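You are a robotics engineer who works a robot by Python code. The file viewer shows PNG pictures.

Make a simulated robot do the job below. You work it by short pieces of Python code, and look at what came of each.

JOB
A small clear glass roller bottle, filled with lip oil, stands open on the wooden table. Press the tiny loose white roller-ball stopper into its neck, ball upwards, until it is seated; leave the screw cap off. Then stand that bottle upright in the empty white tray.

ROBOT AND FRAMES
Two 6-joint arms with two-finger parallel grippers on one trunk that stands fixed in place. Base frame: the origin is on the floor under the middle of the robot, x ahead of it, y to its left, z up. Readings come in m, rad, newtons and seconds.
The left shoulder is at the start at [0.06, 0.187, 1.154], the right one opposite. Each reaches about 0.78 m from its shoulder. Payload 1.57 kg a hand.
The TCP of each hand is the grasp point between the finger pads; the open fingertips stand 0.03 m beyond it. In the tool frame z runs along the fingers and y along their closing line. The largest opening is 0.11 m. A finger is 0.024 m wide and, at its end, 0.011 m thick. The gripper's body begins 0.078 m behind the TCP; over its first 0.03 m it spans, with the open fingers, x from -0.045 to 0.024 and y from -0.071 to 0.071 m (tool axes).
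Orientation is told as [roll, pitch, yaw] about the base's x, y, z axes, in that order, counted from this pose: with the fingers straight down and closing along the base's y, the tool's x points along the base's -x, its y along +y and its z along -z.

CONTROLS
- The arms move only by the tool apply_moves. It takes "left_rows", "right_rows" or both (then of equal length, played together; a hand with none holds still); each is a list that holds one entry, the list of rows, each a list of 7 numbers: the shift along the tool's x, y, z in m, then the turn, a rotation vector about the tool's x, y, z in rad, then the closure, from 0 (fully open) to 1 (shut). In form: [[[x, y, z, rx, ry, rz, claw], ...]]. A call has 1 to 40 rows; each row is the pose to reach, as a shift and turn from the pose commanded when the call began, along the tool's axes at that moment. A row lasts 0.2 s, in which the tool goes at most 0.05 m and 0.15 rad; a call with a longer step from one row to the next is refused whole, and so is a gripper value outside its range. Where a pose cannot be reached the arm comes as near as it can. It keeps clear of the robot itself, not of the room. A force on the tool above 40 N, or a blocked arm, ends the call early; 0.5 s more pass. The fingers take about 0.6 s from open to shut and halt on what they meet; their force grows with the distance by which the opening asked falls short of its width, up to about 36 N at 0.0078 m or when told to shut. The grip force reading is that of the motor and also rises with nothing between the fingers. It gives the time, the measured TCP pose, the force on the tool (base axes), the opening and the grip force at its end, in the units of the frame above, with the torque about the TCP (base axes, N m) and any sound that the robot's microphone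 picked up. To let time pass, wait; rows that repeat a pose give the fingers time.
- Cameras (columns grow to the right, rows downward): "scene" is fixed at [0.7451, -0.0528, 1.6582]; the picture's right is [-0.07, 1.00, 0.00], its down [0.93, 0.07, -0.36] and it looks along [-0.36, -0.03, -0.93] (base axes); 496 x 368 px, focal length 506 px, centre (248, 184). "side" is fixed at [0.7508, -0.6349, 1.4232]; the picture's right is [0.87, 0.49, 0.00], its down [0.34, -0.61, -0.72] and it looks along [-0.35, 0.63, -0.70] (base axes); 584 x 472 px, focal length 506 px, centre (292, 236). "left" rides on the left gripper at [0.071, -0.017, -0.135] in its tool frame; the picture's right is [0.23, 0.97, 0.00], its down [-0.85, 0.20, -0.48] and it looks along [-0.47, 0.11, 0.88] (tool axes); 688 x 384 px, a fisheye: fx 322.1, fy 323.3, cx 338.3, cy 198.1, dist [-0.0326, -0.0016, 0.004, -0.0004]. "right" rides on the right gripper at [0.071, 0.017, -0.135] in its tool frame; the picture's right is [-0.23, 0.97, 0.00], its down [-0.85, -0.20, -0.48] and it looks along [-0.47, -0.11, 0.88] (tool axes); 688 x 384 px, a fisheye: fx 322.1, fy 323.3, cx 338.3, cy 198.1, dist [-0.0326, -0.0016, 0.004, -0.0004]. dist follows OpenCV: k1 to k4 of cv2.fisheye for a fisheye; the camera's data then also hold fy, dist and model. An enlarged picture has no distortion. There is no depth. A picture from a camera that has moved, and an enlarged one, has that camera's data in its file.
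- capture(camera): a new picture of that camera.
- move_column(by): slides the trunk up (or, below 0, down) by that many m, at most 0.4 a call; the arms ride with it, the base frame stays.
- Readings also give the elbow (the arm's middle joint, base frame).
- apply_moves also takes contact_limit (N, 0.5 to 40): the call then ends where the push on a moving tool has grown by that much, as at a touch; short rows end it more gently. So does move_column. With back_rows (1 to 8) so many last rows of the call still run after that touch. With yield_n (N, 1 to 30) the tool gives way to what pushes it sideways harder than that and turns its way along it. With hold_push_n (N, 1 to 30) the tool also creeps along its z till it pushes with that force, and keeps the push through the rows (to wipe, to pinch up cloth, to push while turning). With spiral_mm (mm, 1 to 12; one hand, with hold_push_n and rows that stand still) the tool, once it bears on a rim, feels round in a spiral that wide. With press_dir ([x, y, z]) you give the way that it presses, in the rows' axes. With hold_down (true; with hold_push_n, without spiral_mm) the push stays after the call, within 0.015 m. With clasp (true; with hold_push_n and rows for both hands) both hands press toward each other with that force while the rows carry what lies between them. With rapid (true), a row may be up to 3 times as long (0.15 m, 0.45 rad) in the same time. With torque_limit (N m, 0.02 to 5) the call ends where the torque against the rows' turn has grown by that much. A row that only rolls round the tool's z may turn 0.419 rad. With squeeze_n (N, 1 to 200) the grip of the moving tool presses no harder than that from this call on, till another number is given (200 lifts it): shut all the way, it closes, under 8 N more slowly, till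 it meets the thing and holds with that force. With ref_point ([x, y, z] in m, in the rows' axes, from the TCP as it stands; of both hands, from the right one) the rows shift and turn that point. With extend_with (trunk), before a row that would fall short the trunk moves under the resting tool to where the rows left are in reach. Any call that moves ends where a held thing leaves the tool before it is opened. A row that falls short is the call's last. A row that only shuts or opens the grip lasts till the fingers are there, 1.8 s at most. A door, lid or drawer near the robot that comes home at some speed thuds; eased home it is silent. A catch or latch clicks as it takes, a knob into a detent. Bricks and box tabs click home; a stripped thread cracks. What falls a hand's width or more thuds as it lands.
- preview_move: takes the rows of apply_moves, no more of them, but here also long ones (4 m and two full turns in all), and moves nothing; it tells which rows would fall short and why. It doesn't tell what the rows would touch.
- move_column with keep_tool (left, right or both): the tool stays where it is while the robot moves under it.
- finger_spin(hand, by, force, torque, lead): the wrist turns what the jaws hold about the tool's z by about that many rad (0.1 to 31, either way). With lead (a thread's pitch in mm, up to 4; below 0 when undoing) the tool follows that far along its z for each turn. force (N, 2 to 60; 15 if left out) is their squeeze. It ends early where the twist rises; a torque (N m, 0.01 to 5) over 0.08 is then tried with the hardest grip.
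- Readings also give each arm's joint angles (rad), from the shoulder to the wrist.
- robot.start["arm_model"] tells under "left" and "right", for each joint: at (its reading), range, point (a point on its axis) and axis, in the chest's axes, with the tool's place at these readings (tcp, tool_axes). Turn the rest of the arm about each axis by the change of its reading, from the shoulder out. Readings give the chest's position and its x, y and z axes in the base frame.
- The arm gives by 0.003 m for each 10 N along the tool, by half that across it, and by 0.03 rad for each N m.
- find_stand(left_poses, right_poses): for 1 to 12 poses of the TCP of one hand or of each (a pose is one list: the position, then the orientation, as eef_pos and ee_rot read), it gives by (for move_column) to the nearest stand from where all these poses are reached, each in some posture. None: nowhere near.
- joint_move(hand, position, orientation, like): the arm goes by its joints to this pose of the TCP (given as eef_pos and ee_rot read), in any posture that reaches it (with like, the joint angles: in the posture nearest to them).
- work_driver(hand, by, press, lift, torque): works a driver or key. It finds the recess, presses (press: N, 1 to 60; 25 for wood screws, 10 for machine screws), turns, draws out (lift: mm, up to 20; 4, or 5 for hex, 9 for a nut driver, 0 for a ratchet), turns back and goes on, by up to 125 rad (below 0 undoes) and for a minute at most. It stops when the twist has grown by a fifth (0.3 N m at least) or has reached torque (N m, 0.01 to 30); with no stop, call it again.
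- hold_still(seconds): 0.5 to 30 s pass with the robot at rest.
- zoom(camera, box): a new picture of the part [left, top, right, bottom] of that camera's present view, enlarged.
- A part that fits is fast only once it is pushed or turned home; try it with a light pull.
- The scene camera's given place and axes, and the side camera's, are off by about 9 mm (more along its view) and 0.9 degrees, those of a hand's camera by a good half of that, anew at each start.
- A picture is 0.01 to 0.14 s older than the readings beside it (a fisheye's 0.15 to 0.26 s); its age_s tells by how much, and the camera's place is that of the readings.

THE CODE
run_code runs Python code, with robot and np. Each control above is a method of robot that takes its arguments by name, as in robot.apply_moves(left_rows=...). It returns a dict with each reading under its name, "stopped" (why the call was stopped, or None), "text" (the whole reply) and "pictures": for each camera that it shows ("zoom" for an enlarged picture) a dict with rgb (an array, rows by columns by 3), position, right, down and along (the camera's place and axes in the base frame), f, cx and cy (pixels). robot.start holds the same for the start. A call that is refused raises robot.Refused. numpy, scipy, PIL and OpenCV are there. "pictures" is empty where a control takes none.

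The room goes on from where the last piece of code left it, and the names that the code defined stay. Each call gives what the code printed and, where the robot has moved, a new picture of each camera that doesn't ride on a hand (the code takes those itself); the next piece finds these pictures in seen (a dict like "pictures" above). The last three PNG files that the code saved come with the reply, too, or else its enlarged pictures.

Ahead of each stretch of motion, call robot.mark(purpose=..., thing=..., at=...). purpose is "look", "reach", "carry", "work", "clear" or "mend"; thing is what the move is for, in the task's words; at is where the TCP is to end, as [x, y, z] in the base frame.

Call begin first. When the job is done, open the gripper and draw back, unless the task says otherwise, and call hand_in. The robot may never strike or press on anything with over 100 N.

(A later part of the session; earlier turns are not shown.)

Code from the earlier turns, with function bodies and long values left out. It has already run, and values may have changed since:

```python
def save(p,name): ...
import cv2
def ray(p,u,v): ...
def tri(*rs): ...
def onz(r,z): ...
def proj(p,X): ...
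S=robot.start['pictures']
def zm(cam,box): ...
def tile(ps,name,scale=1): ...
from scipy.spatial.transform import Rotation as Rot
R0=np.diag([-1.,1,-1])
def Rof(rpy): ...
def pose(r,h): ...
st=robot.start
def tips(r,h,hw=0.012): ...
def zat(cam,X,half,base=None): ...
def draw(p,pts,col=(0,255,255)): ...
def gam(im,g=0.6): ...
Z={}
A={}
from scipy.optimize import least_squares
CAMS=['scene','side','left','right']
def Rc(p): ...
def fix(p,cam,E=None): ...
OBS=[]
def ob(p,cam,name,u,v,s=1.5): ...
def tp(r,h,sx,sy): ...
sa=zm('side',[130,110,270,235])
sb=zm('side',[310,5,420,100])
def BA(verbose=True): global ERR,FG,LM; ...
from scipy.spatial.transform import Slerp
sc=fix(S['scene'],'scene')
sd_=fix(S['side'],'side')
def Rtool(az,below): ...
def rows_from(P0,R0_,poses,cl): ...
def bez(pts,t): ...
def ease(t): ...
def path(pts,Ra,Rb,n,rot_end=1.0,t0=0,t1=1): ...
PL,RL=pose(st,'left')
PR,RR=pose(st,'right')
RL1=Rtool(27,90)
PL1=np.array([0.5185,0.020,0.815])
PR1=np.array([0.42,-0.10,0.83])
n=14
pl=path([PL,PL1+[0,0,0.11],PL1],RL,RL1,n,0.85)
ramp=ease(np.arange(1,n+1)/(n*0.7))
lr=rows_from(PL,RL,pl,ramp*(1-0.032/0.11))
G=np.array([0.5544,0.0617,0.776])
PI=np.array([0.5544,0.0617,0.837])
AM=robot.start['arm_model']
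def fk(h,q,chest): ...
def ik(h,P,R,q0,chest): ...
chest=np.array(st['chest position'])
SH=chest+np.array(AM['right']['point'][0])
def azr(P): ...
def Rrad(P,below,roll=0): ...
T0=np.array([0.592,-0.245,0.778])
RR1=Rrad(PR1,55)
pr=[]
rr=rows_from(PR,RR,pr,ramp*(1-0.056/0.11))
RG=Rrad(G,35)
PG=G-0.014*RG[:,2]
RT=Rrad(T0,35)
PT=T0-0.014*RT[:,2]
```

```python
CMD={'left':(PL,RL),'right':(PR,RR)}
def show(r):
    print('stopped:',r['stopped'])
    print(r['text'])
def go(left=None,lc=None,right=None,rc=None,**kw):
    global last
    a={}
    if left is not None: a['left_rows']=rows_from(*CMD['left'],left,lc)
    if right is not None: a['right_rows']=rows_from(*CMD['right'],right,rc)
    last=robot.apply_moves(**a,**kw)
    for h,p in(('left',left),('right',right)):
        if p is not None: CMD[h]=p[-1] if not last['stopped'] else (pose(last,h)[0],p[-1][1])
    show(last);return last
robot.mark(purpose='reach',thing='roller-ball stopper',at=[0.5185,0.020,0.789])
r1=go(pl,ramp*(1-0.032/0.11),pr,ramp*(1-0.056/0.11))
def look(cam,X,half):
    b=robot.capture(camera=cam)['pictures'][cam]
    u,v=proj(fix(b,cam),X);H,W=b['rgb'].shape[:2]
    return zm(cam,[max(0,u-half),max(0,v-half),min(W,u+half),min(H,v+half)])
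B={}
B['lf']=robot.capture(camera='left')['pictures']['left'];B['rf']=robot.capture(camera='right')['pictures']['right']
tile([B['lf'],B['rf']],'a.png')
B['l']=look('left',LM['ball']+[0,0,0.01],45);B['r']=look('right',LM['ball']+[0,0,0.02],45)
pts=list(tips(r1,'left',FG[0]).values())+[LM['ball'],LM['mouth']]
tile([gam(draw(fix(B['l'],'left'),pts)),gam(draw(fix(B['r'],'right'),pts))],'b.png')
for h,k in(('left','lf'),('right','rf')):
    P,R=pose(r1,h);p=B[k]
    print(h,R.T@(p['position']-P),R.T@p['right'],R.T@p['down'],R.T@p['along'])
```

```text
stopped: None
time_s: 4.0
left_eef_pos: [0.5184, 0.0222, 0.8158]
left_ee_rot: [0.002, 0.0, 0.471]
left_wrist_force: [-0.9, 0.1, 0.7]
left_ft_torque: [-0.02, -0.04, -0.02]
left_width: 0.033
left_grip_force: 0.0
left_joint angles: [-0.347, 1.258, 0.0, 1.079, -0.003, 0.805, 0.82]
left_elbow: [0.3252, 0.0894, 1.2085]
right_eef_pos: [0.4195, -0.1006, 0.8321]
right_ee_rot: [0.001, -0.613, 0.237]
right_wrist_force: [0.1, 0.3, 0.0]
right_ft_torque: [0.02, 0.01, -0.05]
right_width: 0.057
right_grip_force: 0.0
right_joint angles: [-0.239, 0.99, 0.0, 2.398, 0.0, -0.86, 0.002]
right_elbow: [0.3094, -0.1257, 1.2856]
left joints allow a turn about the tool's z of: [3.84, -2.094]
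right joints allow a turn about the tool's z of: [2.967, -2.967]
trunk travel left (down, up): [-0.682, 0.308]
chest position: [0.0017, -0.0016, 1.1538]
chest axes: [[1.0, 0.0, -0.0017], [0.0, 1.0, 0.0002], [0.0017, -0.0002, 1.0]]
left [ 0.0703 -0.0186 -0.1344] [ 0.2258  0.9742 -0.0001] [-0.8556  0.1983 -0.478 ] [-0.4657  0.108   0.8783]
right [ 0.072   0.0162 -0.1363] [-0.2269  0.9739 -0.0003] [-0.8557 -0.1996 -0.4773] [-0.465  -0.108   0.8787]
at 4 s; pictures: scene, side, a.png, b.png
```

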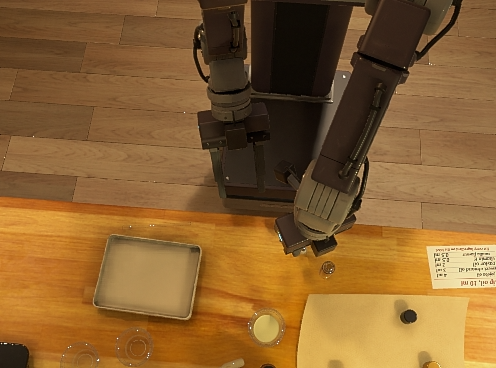

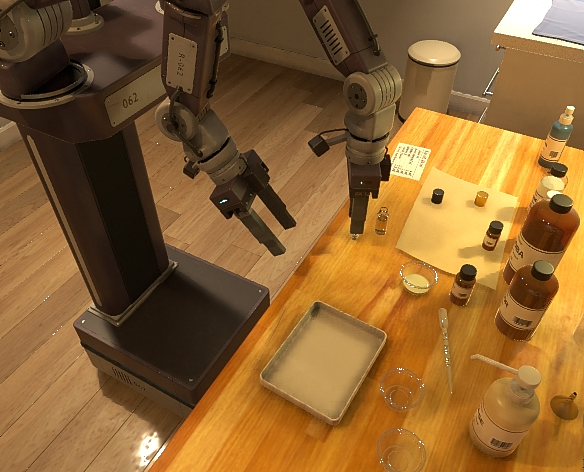

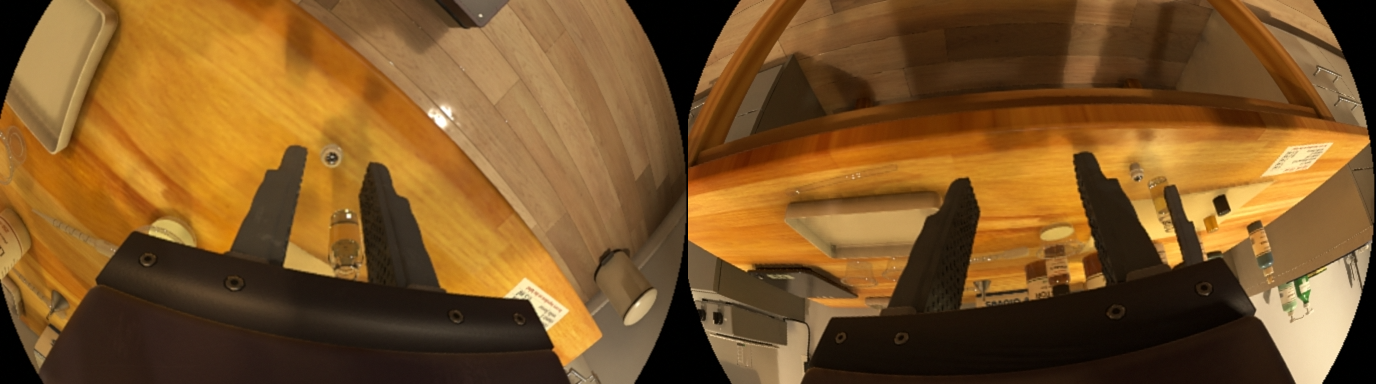

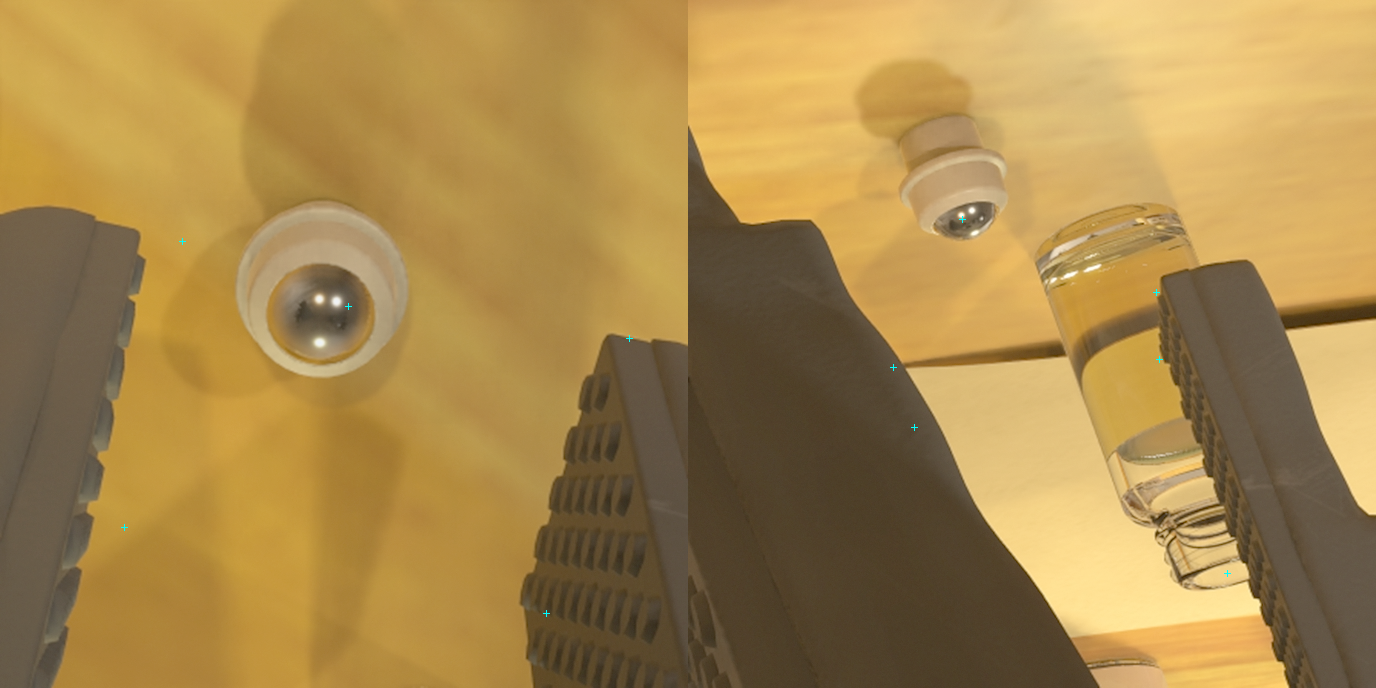

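```python
B['r2']=look('right',LM['ball']-[0,0,0.004],14)
B['s']=look('side',LM['ball']+[0.015,0.015,0.015],36)
tile([gam(B['r2']['rgb'],.8),gam(B['s']['rgb'],.8)],'a.png')
B['l2']=look('left',LM['mouth']-[0,0,0.015],42)
B['r3']=look('right',(LM['c1']+LM['c3'])/2,36)
tile([gam(B['l2']['rgb'],.8),B['r3']],'b.png')
B['l3']=look('left',(LM['c1']+LM['c3'])/2,40)
B['s2']=look('side',pose(r1,'right')[0],40)
tile([B['l3'],gam(B['s2']['rgb'])],'c.png')
print(B['l']['position'],B['l2']['position'],B['lf']['position'],B['r2']['f'])
```

```text
[ 0.4643 -0.0265  0.9502] [ 0.4643 -0.0265  0.9502] [ 0.4643 -0.0265  0.9502] 2566.5
at 4 s; pictures: a.png, b.png, c.png
```

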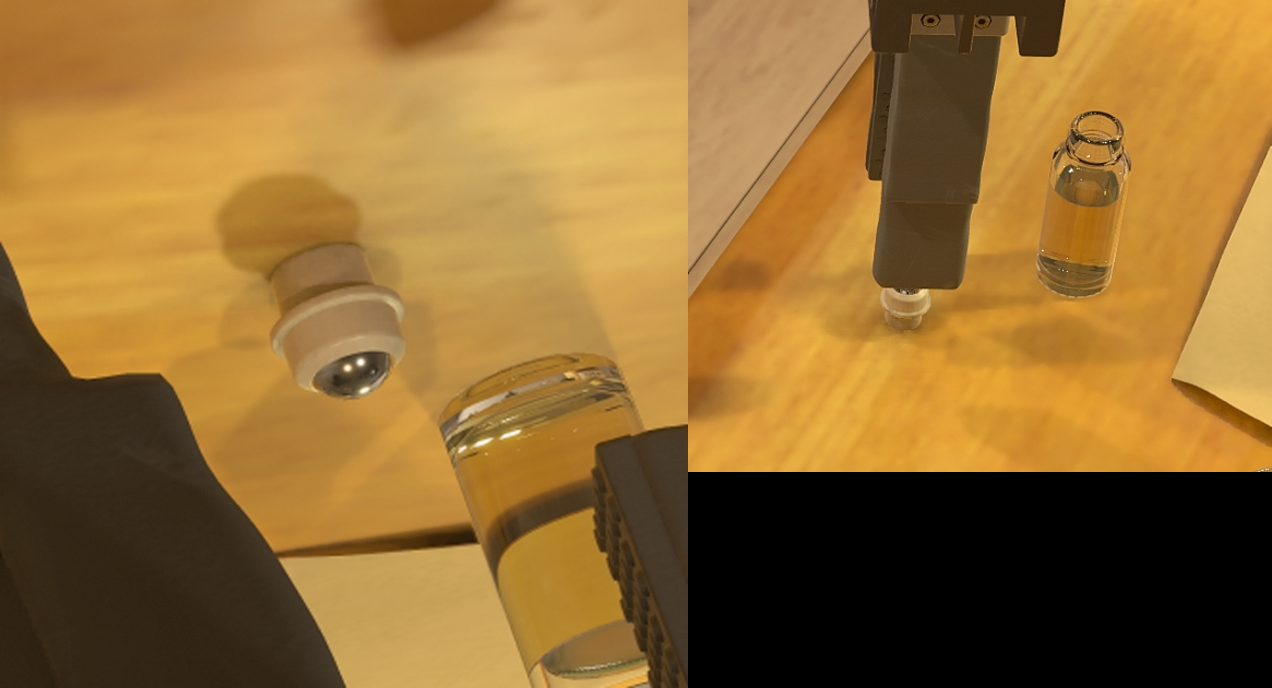

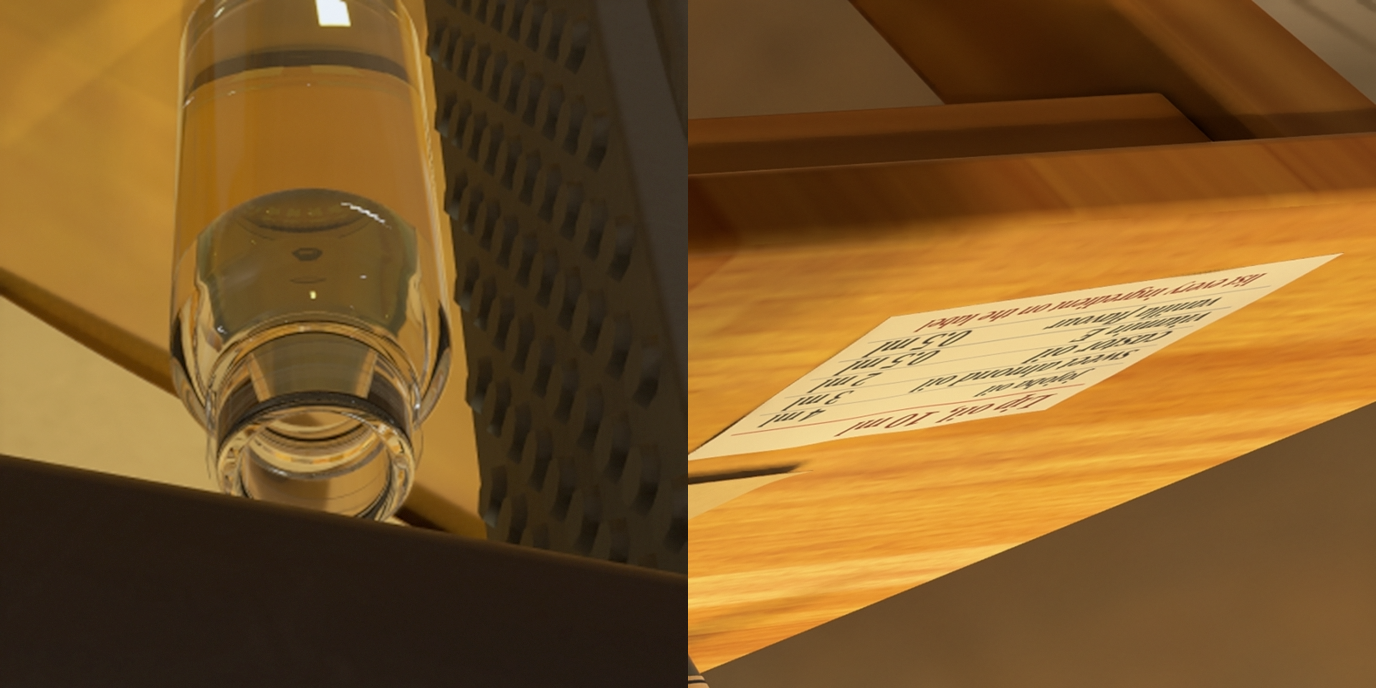

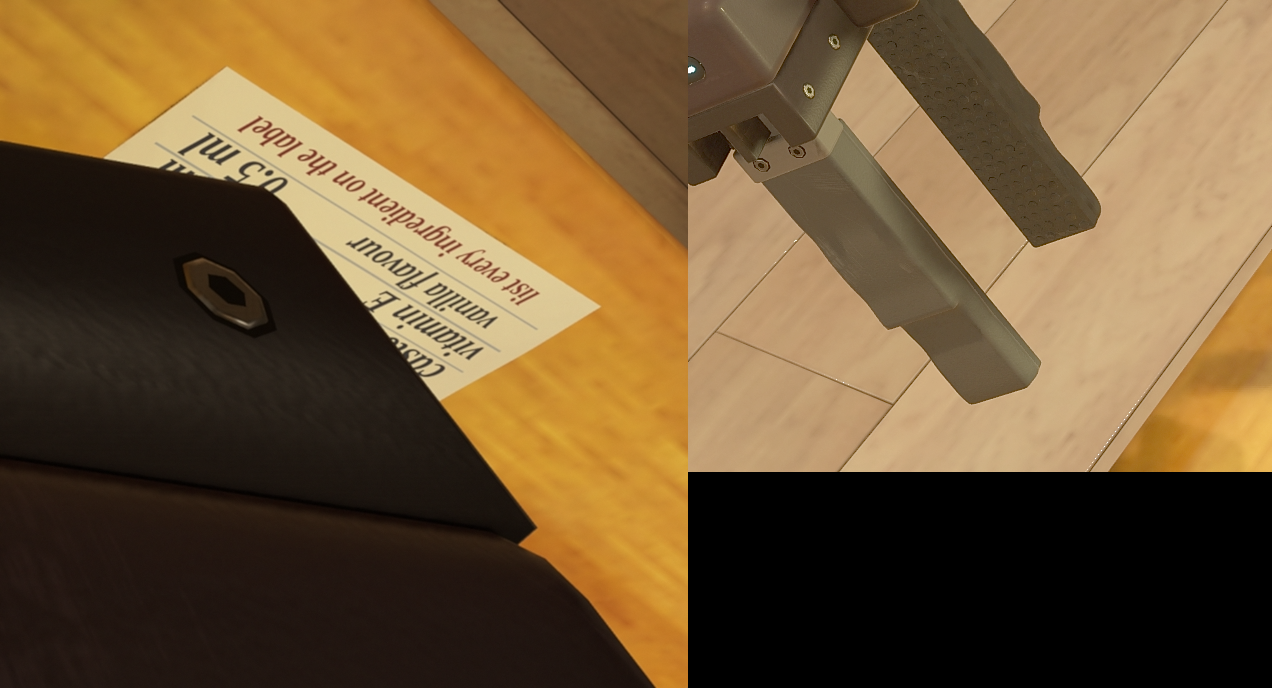

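```python
STOPS={0:st,1:r1};CP={(0,'left'):S['left'],(0,'right'):S['right'],(1,'left'):B['lf'],(1,'right'):B['rf']}
MT={'left':(np.array([0.0709,-0.0167,-0.1354]),Rc({'right':[.2275,.9738,-.0005],'down':[-.8549,.1998,-.4787],'along':[-.4662,.1087,.878]})),
    'right':(np.array([0.0709,0.0167,-0.1354]),Rc({'right':[-.2275,.9738,-.0005],'down':[-.8549,-.1998,-.4787],'along':[-.4662,-.1087,.878]}))}
O2=[]
def ob2(k,p,cam,name,u,v,s=1.5): O2.append((k,{a:x for a,x in p.items() if a!='rgb'},cam,name,np.array([u,v],float),s))
for p,cam,nm,uv,s in OBS:
    if not isinstance(nm,str): nm=('left' if nm[1][1]>0 else 'right',nm[4],nm[5])
    ob2(0,p,cam,nm,*uv,s)
for k,cam,l in[('l','left',[('ball',321,313,1.5),(('left',1,-1),140,231,3),(('left',1,1),609,334,3),(('left',-1,1),526,606,8)]),
 ('l2','left',[('mouth',315,463,4)]),('r2','right',[('ball',351,373,1.5),(('left',1,1),595,445,2)]),
 ('r3','right',[('c1',204,317,1.5),('c4',655,253,2),('c3',359,409.5,1.5)]),('l3','left',[('c1',227,67,1.5),('c4',601,306.5,1.5)]),
 ('s','side',[(('left',1,1),181,180,2)]),('s2','side',[(('right',1,1),345,247,2),(('right',-1,1),407,227,2)])]:
    for nm,u,v,s in l: ob2(1,B[k],cam,nm,u,v,s)
def rv(v): return cv2.Rodrigues(np.array(v,float))[0]
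def cam2(p,cam,k,E=None,TP=None):
    E=E or ERR;TP=TP or TOOL;q=dict(p)
    if cam in MT:
        P,R=TP[k,cam];pos=P+R@MT[cam][0];Rr=R@MT[cam][1]
    else: pos=np.array(p['position']);Rr=RFIX[cam]
    q['position']=pos+Rr@E[cam][:3];q['right'],q['down'],q['along']=(Rr@rv(E[cam][3:])).T;return q
RFIX={c:Rc(S[c]) for c in('scene','side')}
def campose(p,h):
    R=Rc(p)@MT[h][1].T;return np.array(p['position'])-R@MT[h][0],R
def BA2():
    global ERR,LM,FG,TOOL,COV,NAMES,KEYS
    names=sorted({o[3] for o in O2 if isinstance(o[3],str)});keys=[(k,h) for k in STOPS for h in MT]
    rd={kh:pose(STOPS[kh[0]],kh[1]) for kh in keys};cp={kh:campose(CP[kh],kh[1]) for kh in keys}
    nk=26+6*len(keys)
    x0=np.concatenate([np.concatenate([ERR[c] for c in CAMS]),FG,np.zeros(6*len(keys))]+[LM.get(n,LM['mouth']) for n in names])
    def un(x): return ({c:x[6*i:6*i+6] for i,c in enumerate(CAMS)},x[24:26],
        {kh:(rd[kh][0]+x[26+6*i:29+6*i],rv(x[29+6*i:32+6*i])@rd[kh][1]) for i,kh in enumerate(keys)},{n:x[nk+3*i:nk+3+3*i] for i,n in enumerate(names)})
    def res(x):
        E,g,TP,M=un(x);r=[]
        for k,p,cam,n,uv,s in O2:
            if isinstance(n,str): X=M[n]
            else: P,R=TP[k,n[0]];X=P+R@np.array([n[1]*g[0],n[2]*(STOPS[k][n[0]+'_width']/2+g[1]),0.03])
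            r+=list((proj(cam2(p,cam,k,E,TP),X)-uv)/s)
        for c in CAMS: r+=list(E[c]/((1 if c in RFIX else 0.6)*np.array([.006,.006,.009,.01,.01,.01])))
        for kh in keys:
            for P,R in(rd[kh],cp[kh]): r+=list((TP[kh][0]-P)/0.0008)+list(cv2.Rodrigues(R.T@TP[kh][1])[0].ravel()/0.002)
        r+=[(g[0]-0.0115)/0.0005,(g[1]-0.0005)/0.0005]
        zs=np.array([M[n][2] for n in('c1','c2','c3','c4')]);r+=list((zs-zs.mean())/0.0005)
        return np.array(r)
    s=least_squares(res,x0,x_scale=0.001,diff_step=None)
    ERR,FG,TOOL,LM=un(s.x);COV=np.linalg.inv(s.jac.T@s.jac);NAMES=names;KEYS=keys
    print('cost',s.cost,'n',len(s.fun)-len(s.x),'fg',FG)
    for c in CAMS: print(c,ERR[c])
    for n in names: print(n,LM[n])
    for kh in keys: print(kh,TOOL[kh][0],'-read',TOOL[kh][0]-rd[kh][0],'-cam',TOOL[kh][0]-cp[kh][0],Rot.from_matrix(TOOL[kh][1]@R0.T).as_euler('xyz'))
    for i,o in enumerate(O2):
        if np.abs(s.fun[2*i:2*i+2]).max()>1.5: print('res',o[0],o[2],o[3],s.fun[2*i:2*i+2]*o[5])
BA2()
P,R=TOOL[1,'left'];print('ball in tool',R.T@(LM['ball']-P))
def rings(p,C,prof,scale=1,crop=None,ax=np.eye(3),g=.8):
    im=gam(p['rgb'],g);x0=y0=0
    if crop: x0,y0,x1,y1=crop;im=im[y0:y1,x0:x1]
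    im=cv2.resize(im,None,fx=scale,fy=scale,interpolation=cv2.INTER_CUBIC)
    for r,z in prof:
        for a in np.linspace(0,2*np.pi,48,endpoint=False):
            u,v=(proj(p,C+ax@np.array([r*np.cos(a),r*np.sin(a),z]))-[x0,y0])*scale
            cv2.circle(im,(int(round(u)),int(round(v))),1,(0,255,255),-1)
    return im
PROF=[(.0045,0),(.0064,-.0015),(.0064,-.0058),(.0073,-.0065),(.0054,-.0135)]
tile([rings(cam2(B['r2'],'right',1),LM['ball'],PROF,3,(240,220,440,420)),rings(cam2(B['l'],'left',1),LM['ball'],PROF,3,(222,190,422,390))],'a.png')
```

```text
cost 19.895994331787488 n 118 fg [0.0117 0.0009]
scene [ 0.001   0.0012  0.012   0.0013 -0.0128 -0.0055]
side [-0.0031  0.0013 -0.0005  0.0029  0.0001 -0.0005]
left [ 0.0023 -0.0015  0.0012  0.0017  0.0001 -0.0007]
right [ 0.0003 -0.0081  0.0007 -0.002   0.0027 -0.0016]
ball [0.5194 0.0194 0.7638]
c1 [0.4931 0.2418 0.7506]
c2 [0.5685 0.2497 0.7505]
c3 [0.5551 0.3755 0.7505]
c4 [0.4798 0.3675 0.7505]
mouth [0.5552 0.0613 0.8068]
paper [0.5963 0.0335 0.751 ]
paper2 [0.5795 0.3119 0.7526]
(0, 'left') [0.4493 0.1342 1.0461] -read [-0.      0.0002  0.0003] -cam [-0.     -0.     -0.0002] [-0.0004  0.0001 -0.0014]
(0, 'right') [ 0.4093 -0.2513  1.0389] -read [ 0.0007 -0.0008  0.0002] -cam [-0.      0.0005  0.0003] [0.0004 0.0009 0.0021]
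(1, 'left') [0.5187 0.0211 0.8152] -read [ 0.0003 -0.0011 -0.0006] -cam [-0.0011  0.0005  0.0004] [0.0016 0.0005 0.4702]
(1, 'right') [ 0.4189 -0.1006  0.8319] -read [-0.0006  0.     -0.0002] -cam [ 0.0008  0.0008 -0.0001] [ 0.0003 -0.6119  0.2369]
ball in tool [ 0.0001 -0.0019  0.0513]
at 4 s; pictures: a.png
```

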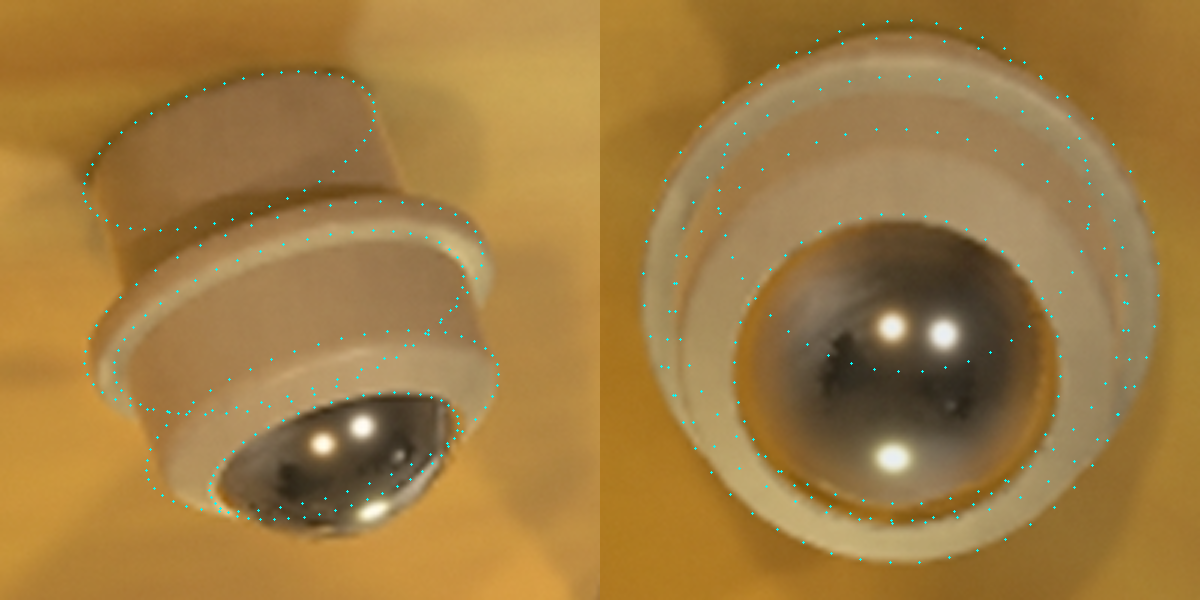

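```python
def shift(h,d,n,R=None):
    P,Ra=CMD[h];return path([P,P+np.array(d)],Ra,Ra if R is None else R,n)
P,R=TOOL[1,'left'];tgt=LM['ball']+[0,0,0.03-0.0048];d=tgt-P;print(d)
robot.mark(purpose='reach',thing='roller-ball stopper',at=list(map(float,tgt)))
Pc,Rc_=CMD['left']
r2=go(path([Pc,Pc+d*[1,1,.4],Pc+d],Rc_,Rc_,4),[0.75,0.8,0.8,0.8])
def stop(k,r):
    STOPS[k]=r
    for h in MT:
        CP[k,h]=robot.capture(camera=h)['pictures'][h]
        a,b=pose(r,h),campose(CP[k,h],h)
        TOOL[k,h]=((a[0]+b[0])/2,Rot.from_matrix([a[1],b[1]]).mean().as_matrix())
        print(k,h,a[0],b[0],Rot.from_matrix(TOOL[k,h][1]@R0.T).as_euler('xyz'))
stop(2,r2)
C={'l':look('left',LM['ball']-[0,0,0.004],42),'r':look('right',LM['ball']-[0,0,0.004],25)}
tile([gam(C['l']['rgb']),gam(C['r']['rgb'])],'a.png')
```

```text
[ 0.0007 -0.0017 -0.0261]
stopped: None
time_s: 5.1
left_eef_pos: [0.5177, 0.0192, 0.7907]
left_ee_rot: [0.001, -0.004, 0.472]
left_wrist_force: [0.8, 0.5, 0.2]
left_ft_torque: [-0.01, 0.01, 0.0]
left_width: 0.0223
left_grip_force: 0.0
left_joint angles: [-0.354, 1.33, 0.0, 1.033, -0.009, 0.775, 0.831]
left_elbow: [0.3245, 0.0913, 1.19]
right_eef_pos: [0.4197, -0.1006, 0.8319]
right_ee_rot: [0.001, -0.613, 0.237]
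right_wrist_force: [0.1, -0.4, -0.3]
right_ft_torque: [-0.06, -0.02, 0.05]
right_width: 0.057
right_grip_force: 0.0
right_joint angles: [-0.239, 0.99, 0.0, 2.396, 0.0, -0.859, 0.002]
right_elbow: [0.3094, -0.1257, 1.2856]
left joints allow a turn about the tool's z of: [3.84, -2.094]
trunk travel left (down, up): [-0.682, 0.308]
chest position: [0.0016, -0.0007, 1.1539]
chest axes: [[1.0, 0.0, -0.0019], [0.0, 1.0, 0.0003], [0.0019, -0.0003, 1.0]]
2 left [0.5177 0.0192 0.7907] [0.5186 0.0193 0.7906] [ 0.0013 -0.0042  0.4703]
2 right [ 0.4197 -0.1006  0.8319] [ 0.4183 -0.1013  0.8319] [ 0.001  -0.6121  0.2373]
at 5 s; pictures: scene, side, a.png
```

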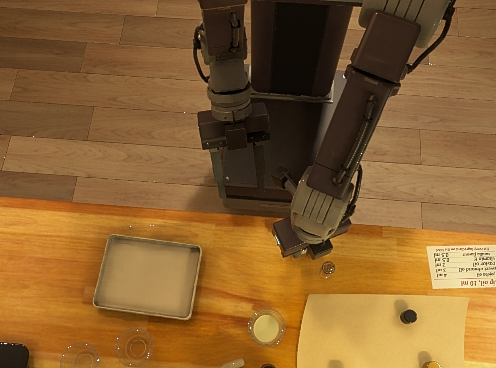

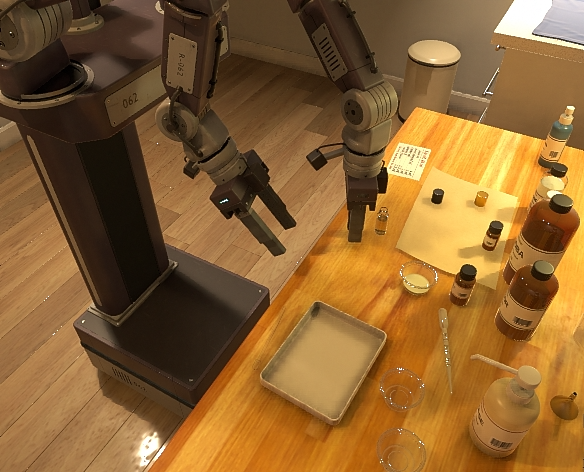

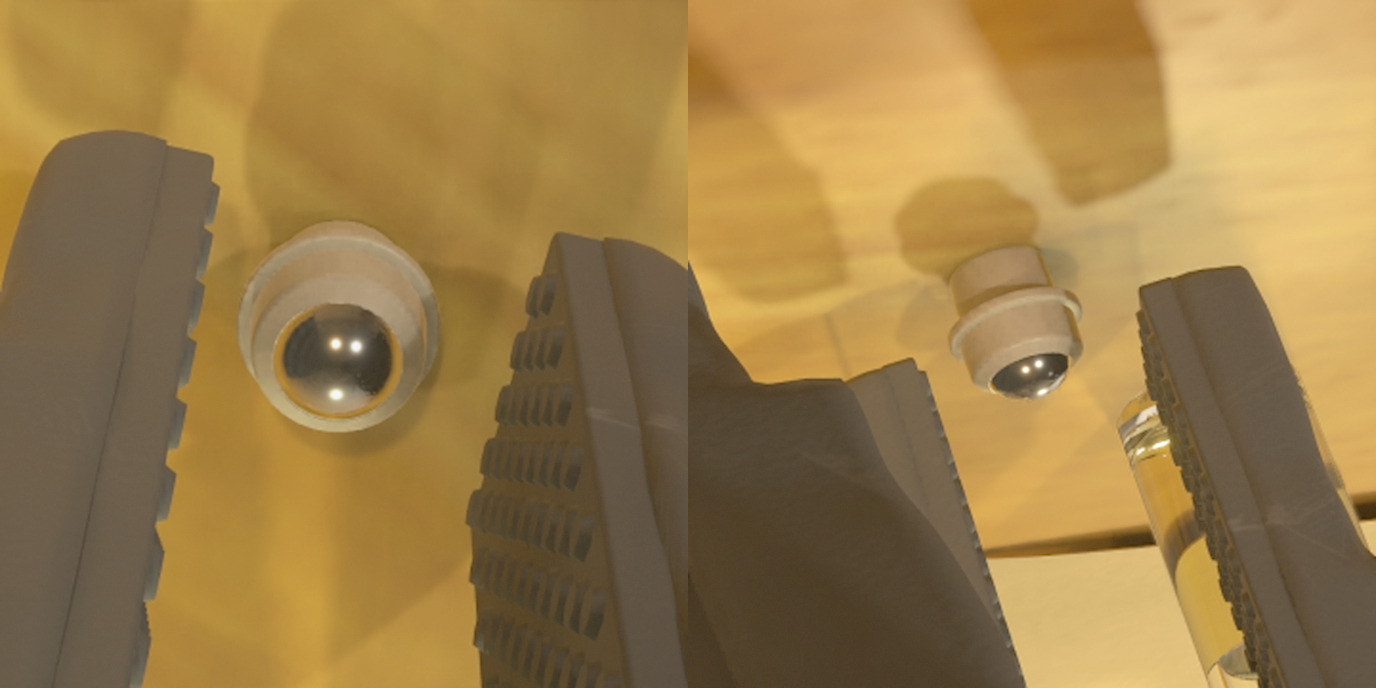

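```python
for k,cam,l in[('l','left',[('ball',338,361,1.5),(('left',1,-1),214,156,3),(('left',1,1),557,231,3)]),
 ('r','right',[('ball',340,374,1.5),(('left',1,-1),226,357,1.5),(('left',1,1),450,287,1.5)])]:
    for nm,u,v,s in l: ob2(2,C[k],cam,nm,u,v,s)
BA2()
for k in(1,2):
    P,R=TOOL[k,'left'];print('ball in tool',R.T@(LM['ball']-P))
print(CMD['left'][0])
```

```text
cost 33.65368743646667 n 142 fg [0.0116 0.0007]
scene [ 0.0008  0.0013  0.012   0.0008 -0.0126 -0.0052]
side [-0.003   0.0011 -0.0022  0.002  -0.0002  0.0004]
left [ 0.002  -0.0014  0.0018  0.0022  0.0011 -0.0002]
right [ 0.0003 -0.0078  0.0012  0.0002  0.0026 -0.0019]
ball [0.5197 0.0195 0.7626]
c1 [0.4933 0.2422 0.7492]
c2 [0.5688 0.2501 0.7491]
c3 [0.5555 0.3762 0.749 ]
c4 [0.4801 0.3682 0.7491]
mouth [0.5555 0.0614 0.8056]
paper [0.5967 0.0336 0.7496]
paper2 [0.5799 0.3124 0.7512]
(0, 'left') [0.4494 0.1341 1.046 ] -read [0.0001 0.0001 0.0002] -cam [ 0.     -0.     -0.0003] [-0.0005  0.0003 -0.0014]
(0, 'right') [ 0.4094 -0.2515  1.0389] -read [ 0.0008 -0.001   0.0002] -cam [0.0001 0.0004 0.0003] [0.0001 0.0005 0.0016]
(1, 'left') [0.5187 0.0211 0.8144] -read [ 0.0003 -0.0011 -0.0014] -cam [-0.001   0.0005 -0.0004] [0.0016 0.0003 0.4703]
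(1, 'right') [ 0.4188 -0.1007  0.8314] -read [-0.0007 -0.0001 -0.0007] -cam [ 0.0008  0.0006 -0.0006] [ 0.0003 -0.6114  0.237 ]
(2, 'left') [0.5184 0.0195 0.7924] -read [0.0007 0.0003 0.0017] -cam [-0.0003  0.0002  0.0018] [ 0.0013 -0.0041  0.4702]
(2, 'right') [ 0.4186 -0.1009  0.8316] -read [-0.0011 -0.0003 -0.0003] -cam [ 0.0003  0.0005 -0.0003] [ 0.0009 -0.6119  0.2378]
ball in tool [-0.0001 -0.0019  0.0518]
ball in tool [-0.001  -0.0006  0.0298]
[0.5192 0.0183 0.7889]
at 5 s; pictures: none, as the robot has not moved
```

```python
rr_=robot.capture(camera='left');print(rr_['text'],rr_.keys())
C={'l':look('left',LM['ball']-[0,0,0.004],42),'r':look('right',LM['ball']-[0,0,0.004],25)}
print(campose(C['l'],'left')[0],C['l']['age_s'])
tile([gam(C['l']['rgb']),gam(C['r']['rgb'])],'a.png')
```

```text
taken dict_keys(['stopped', 'text', 'taken', 'pictures'])
[0.5186 0.0193 0.7906] 0.213
at 5 s; pictures: a.png
```

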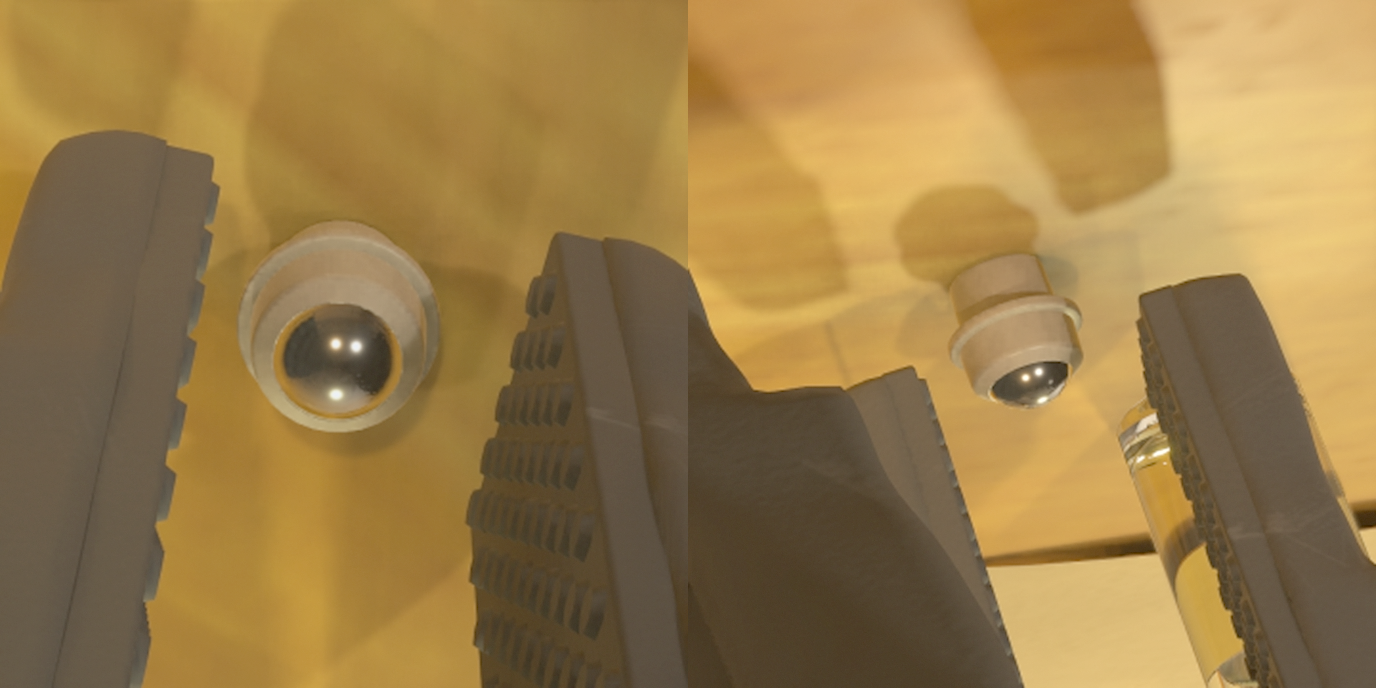

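```python
r2=robot.hold_still(seconds=0.5);print(r2['left_eef_pos'],r2['left_ee_rot'],r2['left_width'],r2['left_wrist_force'])
O2=[o for o in O2 if o[0]!=2]
stop(2,r2)
C={'l':look('left',LM['ball']-[0,0,0.004],42),'r':look('right',LM['ball']-[0,0,0.004],25)}
tile([gam(C['l']['rgb']),gam(C['r']['rgb'])],'a.png')
```

```text
[0.5178, 0.0192, 0.791] [0.0, -0.007, 0.47] 0.0223 [1.0, -1.0, 0.5]
2 left [0.5178 0.0192 0.791 ] [0.5187 0.0192 0.7909] [ 0.0003 -0.0061  0.4693]
2 right [ 0.4197 -0.1006  0.8319] [ 0.4183 -0.1013  0.8319] [ 0.001  -0.6121  0.2373]
at 6 s; pictures: scene, side, a.png
```

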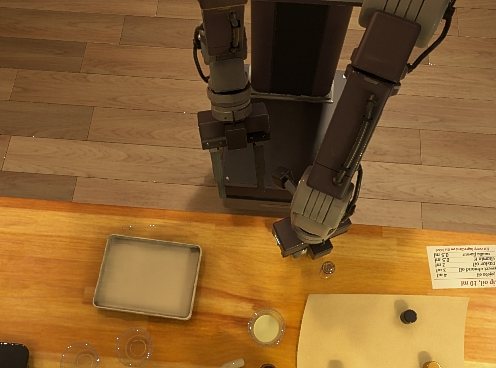

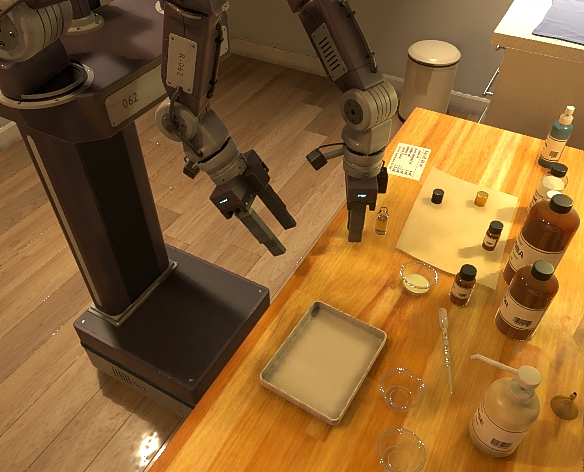

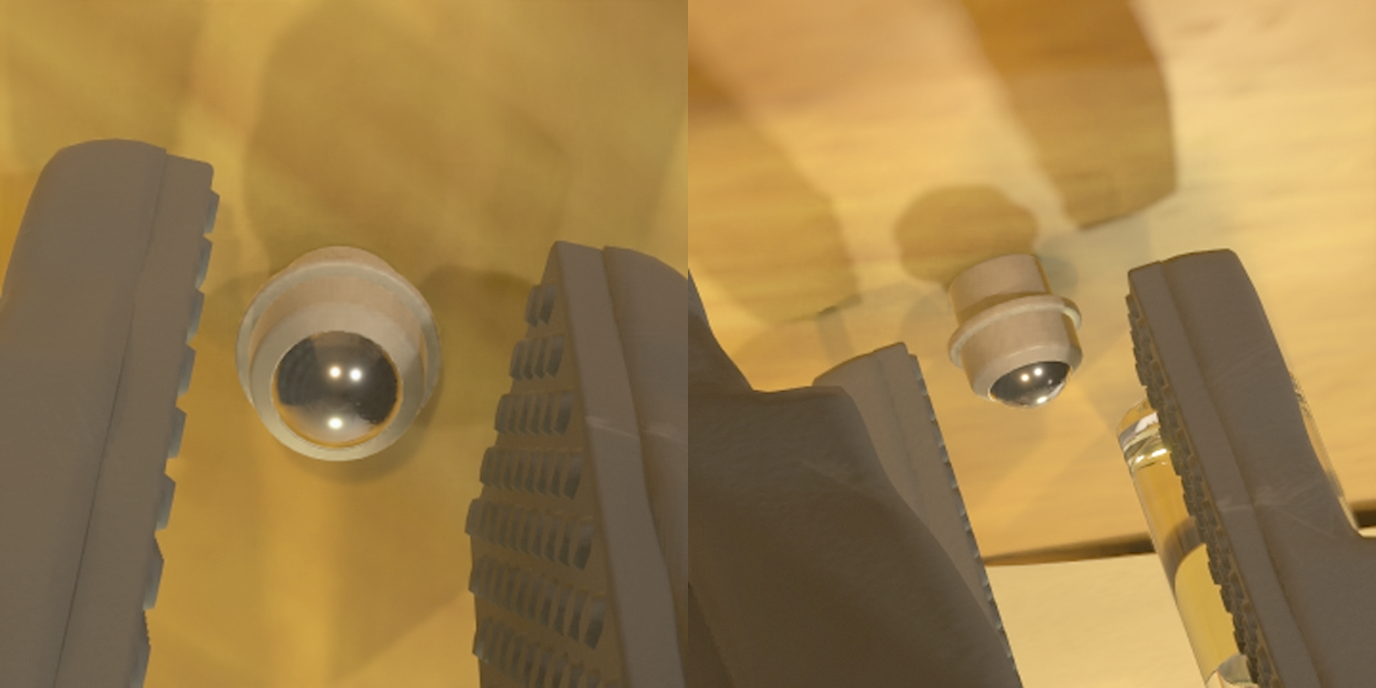

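```python
for k,cam,l in[('l','left',[('ball',337,390,1.5),(('left',1,-1),213,165,3),(('left',1,1),556,240,3)]),
 ('r','right',[('ball',340,382.5,1.5),(('left',1,-1),216,341,1.5),(('left',1,1),438,271,1.5)])]:
    for nm,u,v,s in l: ob2(2,C[k],cam,nm,u,v,s)
BA2()
for k in(1,2):
    P,R=TOOL[k,'left'];print('ball in tool',R.T@(LM['ball']-P))
print(CMD['left'][0])
```

```text
cost 24.44295296172986 n 142 fg [0.0116 0.0007]
scene [ 0.0011  0.0012  0.0126  0.0009 -0.0129 -0.0055]
side [-0.0035  0.0009 -0.0008  0.0022  0.0006 -0.0011]
left [ 0.0022 -0.0017  0.0017  0.0007  0.0002 -0.0006]
right [ 0.0002 -0.0082  0.0012 -0.0025  0.0033 -0.0014]
ball [0.5197 0.0194 0.7637]
c1 [0.4934 0.2416 0.7505]
c2 [0.5687 0.2495 0.7505]
c3 [0.5553 0.3752 0.7505]
c4 [0.4802 0.3672 0.7504]
mouth [0.5554 0.0612 0.8066]
paper [0.5966 0.0335 0.7509]
paper2 [0.5798 0.3116 0.7526]
(0, 'left') [0.4493 0.134  1.0461] -read [-0.      0.      0.0003] -cam [-0.0001 -0.0001 -0.0002] [-0.0006  0.0002 -0.0014]
(0, 'right') [ 0.4093 -0.2513  1.0389] -read [ 0.0007 -0.0008  0.0002] -cam [-0.      0.0005  0.0003] [0.0002 0.0009 0.002 ]
(1, 'left') [0.5189 0.0211 0.8152] -read [ 0.0005 -0.0011 -0.0006] -cam [-0.0009  0.0005  0.0004] [0.0017 0.0003 0.4704]
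(1, 'right') [ 0.4191 -0.1006  0.8318] -read [-0.0004  0.     -0.0003] -cam [ 0.001   0.0007 -0.0002] [ 0.0002 -0.6118  0.2368]
(2, 'left') [0.5181 0.0191 0.7908] -read [ 0.0003 -0.0001 -0.0002] -cam [-0.0006 -0.0001 -0.0001] [ 0.0003 -0.0061  0.4693]
(2, 'right') [ 0.4188 -0.1007  0.8322] -read [-0.0009 -0.0001  0.0003] -cam [0.0005 0.0006 0.0003] [ 0.0014 -0.6123  0.2374]
ball in tool [ 0.     -0.002   0.0514]
ball in tool [-0.0013 -0.0005  0.0271]
[0.5192 0.0183 0.7889]
at 6 s; pictures: none, as the robot has not moved
```

```python
P,R=TOOL[2,'left'];d=R@np.array([-0.001,-0.0005,0.0020]);print(d)
p=shift('left',d,1)
r3=go(p*3,0.8)
stop(3,r3)
D={'l':look('left',LM['ball']-[0,0,0.004],42),'r':look('right',LM['ball']-[0,0,0.004],25)}
tile([gam(D['l']['rgb']),gam(D['r']['rgb'])],'a.png')
```

```text
[ 0.0011  0.     -0.002 ]
stopped: None
time_s: 6.3
left_eef_pos: [0.52, 0.0208, 0.789]
left_ee_rot: [0.0, -0.007, 0.47]
left_wrist_force: [0.4, 0.5, -0.3]
left_mean force: [-0.17, 0.12, -0.52]
left_ft_torque: [0.01, -0.01, -0.01]
left_width: 0.0223
left_grip_force: 0.0
left_joint angles: [-0.353, 1.337, 0.0, 1.023, -0.007, 0.777, 0.829]
left_elbow: [0.3287, 0.0877, 1.1895]
right_eef_pos: [0.4197, -0.1006, 0.8319]
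right_ee_rot: [0.001, -0.613, 0.237]
right_wrist_force: [-0.4, -0.4, 0.1]
right_mean force: [0.08, 0.04, -0.21]
right_ft_torque: [0.04, -0.01, -0.02]
right_width: 0.057
right_grip_force: 0.1
right_joint angles: [-0.239, 0.99, 0.0, 2.396, 0.0, -0.859, 0.002]
right_elbow: [0.3094, -0.1257, 1.2856]
left joints allow a turn about the tool's z of: [3.84, -2.094]
trunk travel left (down, up): [-0.682, 0.308]
chest position: [0.0015, -0.0007, 1.1539]
chest axes: [[1.0, 0.0, -0.0019], [0.0, 1.0, 0.0003], [0.0019, -0.0003, 1.0]]
3 left [0.52   0.0208 0.789 ] [0.5201 0.0195 0.7881] [ 0.0005 -0.0071  0.4698]
3 right [ 0.4197 -0.1006  0.8319] [ 0.4183 -0.1013  0.8319] [ 0.001  -0.6121  0.2373]
at 6 s; pictures: scene, side, a.png
```

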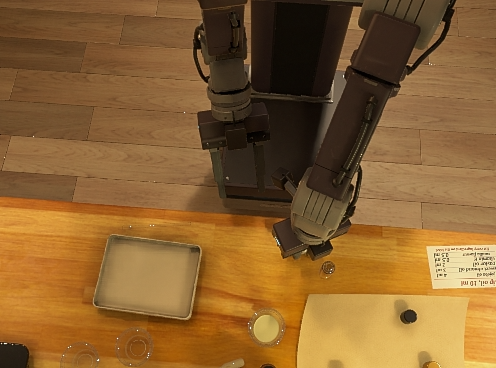

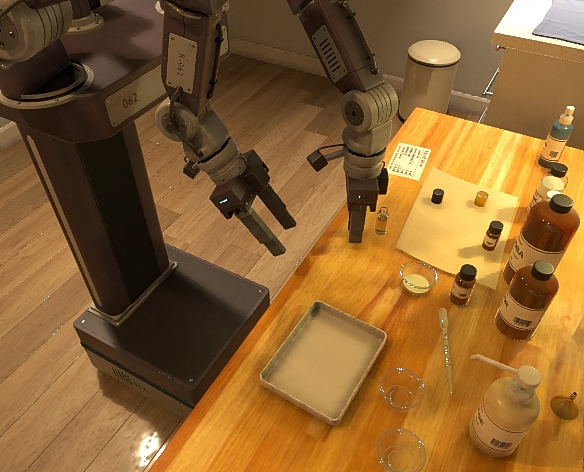

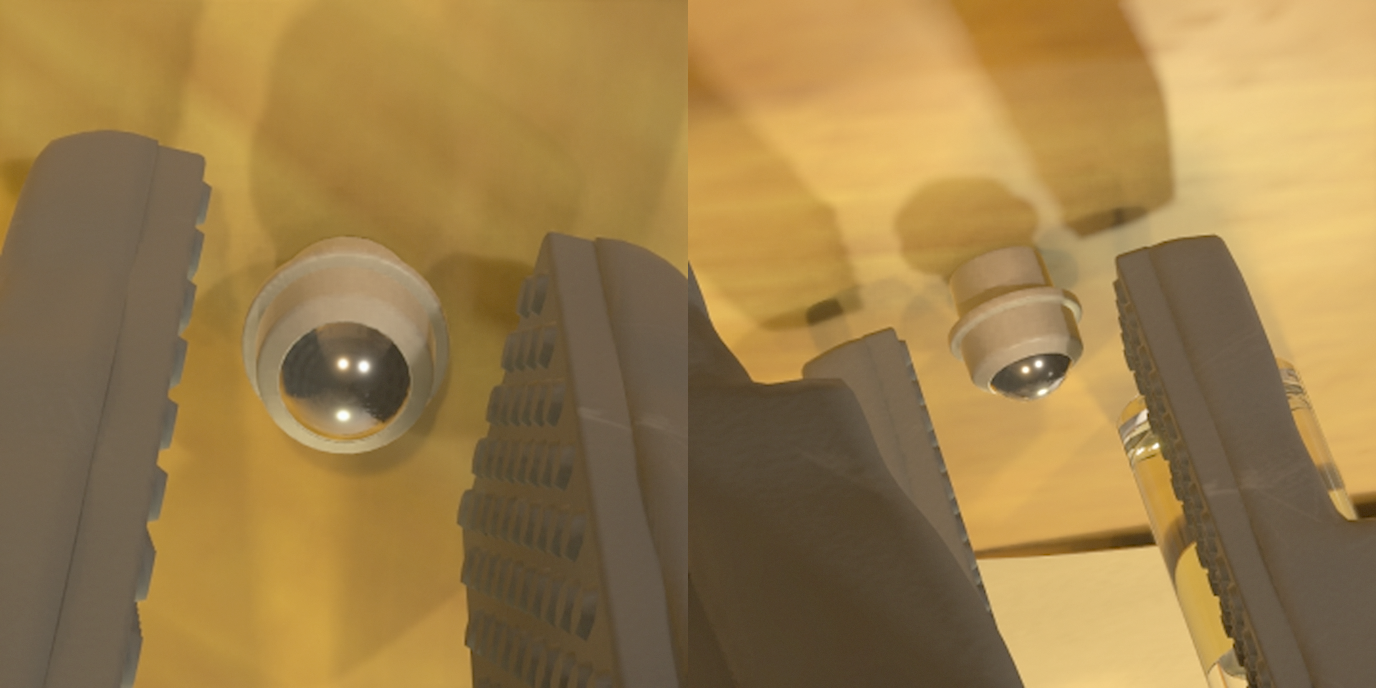

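```python
for k,cam,l in[('l','left',[('ball',345,381.5,1.5),(('left',1,-1),206,156,3),(('left',1,1),548,231,3)]),
 ('r','right',[('ball',340,374,1.5),(('left',1,-1),204,326,1.5),(('left',1,1),426,256,1.5)])]:
    for nm,u,v,s in l: ob2(3,D[k],cam,nm,u,v,s)
BA2()
for k in(1,2,3):
    P,R=TOOL[k,'left'];print('ball in tool',R.T@(LM['ball']-P))
```

```text
cost 29.80894561431023 n 166 fg [0.0116 0.0007]
scene [ 0.001   0.0012  0.0122  0.0006 -0.0126 -0.006 ]
side [-0.0035  0.0011 -0.0013  0.0023  0.0008 -0.0017]
left [ 0.0021 -0.0018  0.0018  0.0002  0.0009 -0.0007]
right [ 0.0001 -0.0082  0.0012 -0.0026  0.004  -0.0013]
ball [0.5199 0.0197 0.7635]
c1 [0.4935 0.2419 0.7505]
c2 [0.5689 0.2499 0.7505]
c3 [0.5554 0.3758 0.7505]
c4 [0.4802 0.3677 0.7505]
mouth [0.5556 0.0615 0.8065]
paper [0.5968 0.0338 0.7508]
paper2 [0.5799 0.3121 0.7527]
(0, 'left') [0.4492 0.1341 1.0462] -read [-0.0001  0.0001  0.0004] -cam [-0.0001 -0.0001 -0.0001] [-0.0004  0.0002 -0.0013]
(0, 'right') [ 0.4093 -0.2513  1.0388] -read [ 0.0007 -0.0008  0.0001] -cam [0.     0.0005 0.0002] [0.0001 0.0009 0.002 ]
(1, 'left') [0.519  0.0213 0.8151] -read [ 0.0006 -0.0009 -0.0007] -cam [-0.0008  0.0007  0.0003] [0.0016 0.0002 0.4704]
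(1, 'right') [ 0.4191 -0.1005  0.8317] -read [-0.0004  0.0001 -0.0004] -cam [ 0.0011  0.0008 -0.0003] [ 0.0002 -0.6117  0.2367]
(2, 'left') [0.5183 0.0194 0.7907] -read [ 0.0005  0.0002 -0.0003] -cam [-0.0004  0.0002 -0.0002] [ 0.0003 -0.0061  0.4693]
(2, 'right') [ 0.4188 -0.1007  0.8321] -read [-0.0009 -0.0001  0.0002] -cam [0.0005 0.0007 0.0002] [ 0.0013 -0.6122  0.2375]
(3, 'left') [0.5198 0.0192 0.7887] -read [-0.0002 -0.0016 -0.0003] -cam [-0.0003 -0.0004  0.0006] [ 0.0004 -0.0069  0.4698]
(3, 'right') [ 0.4188 -0.1007  0.8321] -read [-0.0009 -0.0001  0.0002] -cam [0.0006 0.0007 0.0002] [ 0.0013 -0.6123  0.2375]
ball in tool [-0.     -0.0019  0.0515]
ball in tool [-0.0014 -0.0005  0.0271]
ball in tool [-0.0002  0.0004  0.0252]
at 6 s; pictures: none, as the robot has not moved
```

```python
r4=go([CMD['left']]*2,1.0,squeeze_n=18)
stop(4,r4)
E_={'l':look('left',LM['ball']-[0,0,0.004],42),'r':look('right',LM['ball']-[0,0,0.004],25)}
tile([gam(E_['l']['rgb']),gam(E_['r']['rgb'])],'a.png')
```

```text
stopped: None
time_s: 7.5
left_eef_pos: [0.5186, 0.0197, 0.7887]
left_ee_rot: [0.002, -0.004, 0.472]
left_wrist_force: [-0.3, 0.3, -0.4]
left_mean force: [0.1, -0.05, 0.16]
left_ft_torque: [-0.01, -0.02, -0.01]
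left_width: 0.0122
left_grip_force: 15.4
left_joint angles: [-0.354, 1.34, 0.0, 1.016, -0.007, 0.782, 0.831]
left_elbow: [0.3271, 0.0849, 1.1863]
right_eef_pos: [0.4196, -0.1006, 0.8319]
right_ee_rot: [0.001, -0.613, 0.237]
right_wrist_force: [0.0, 0.4, 0.1]
right_mean force: [0.16, -0.05, -0.31]
right_ft_torque: [0.01, -0.02, 0.02]
right_width: 0.057
right_grip_force: 0.0
right_joint angles: [-0.239, 0.99, 0.0, 2.396, 0.0, -0.859, 0.002]
right_elbow: [0.3094, -0.1257, 1.2856]
left joints allow a turn about the tool's z of: [3.84, -2.094]
trunk travel left (down, up): [-0.682, 0.308]
chest position: [0.0015, -0.0007, 1.1539]
chest axes: [[1.0, 0.0, -0.0018], [0.0, 1.0, 0.0003], [0.0018, -0.0003, 1.0]]
4 left [0.5186 0.0197 0.7887] [0.52   0.0177 0.7886] [ 0.0022 -0.0038  0.471 ]
4 right [ 0.4196 -0.1006  0.8319] [ 0.4183 -0.1013  0.8319] [ 0.001  -0.6121  0.2373]
at 8 s; pictures: scene, side, a.png
```

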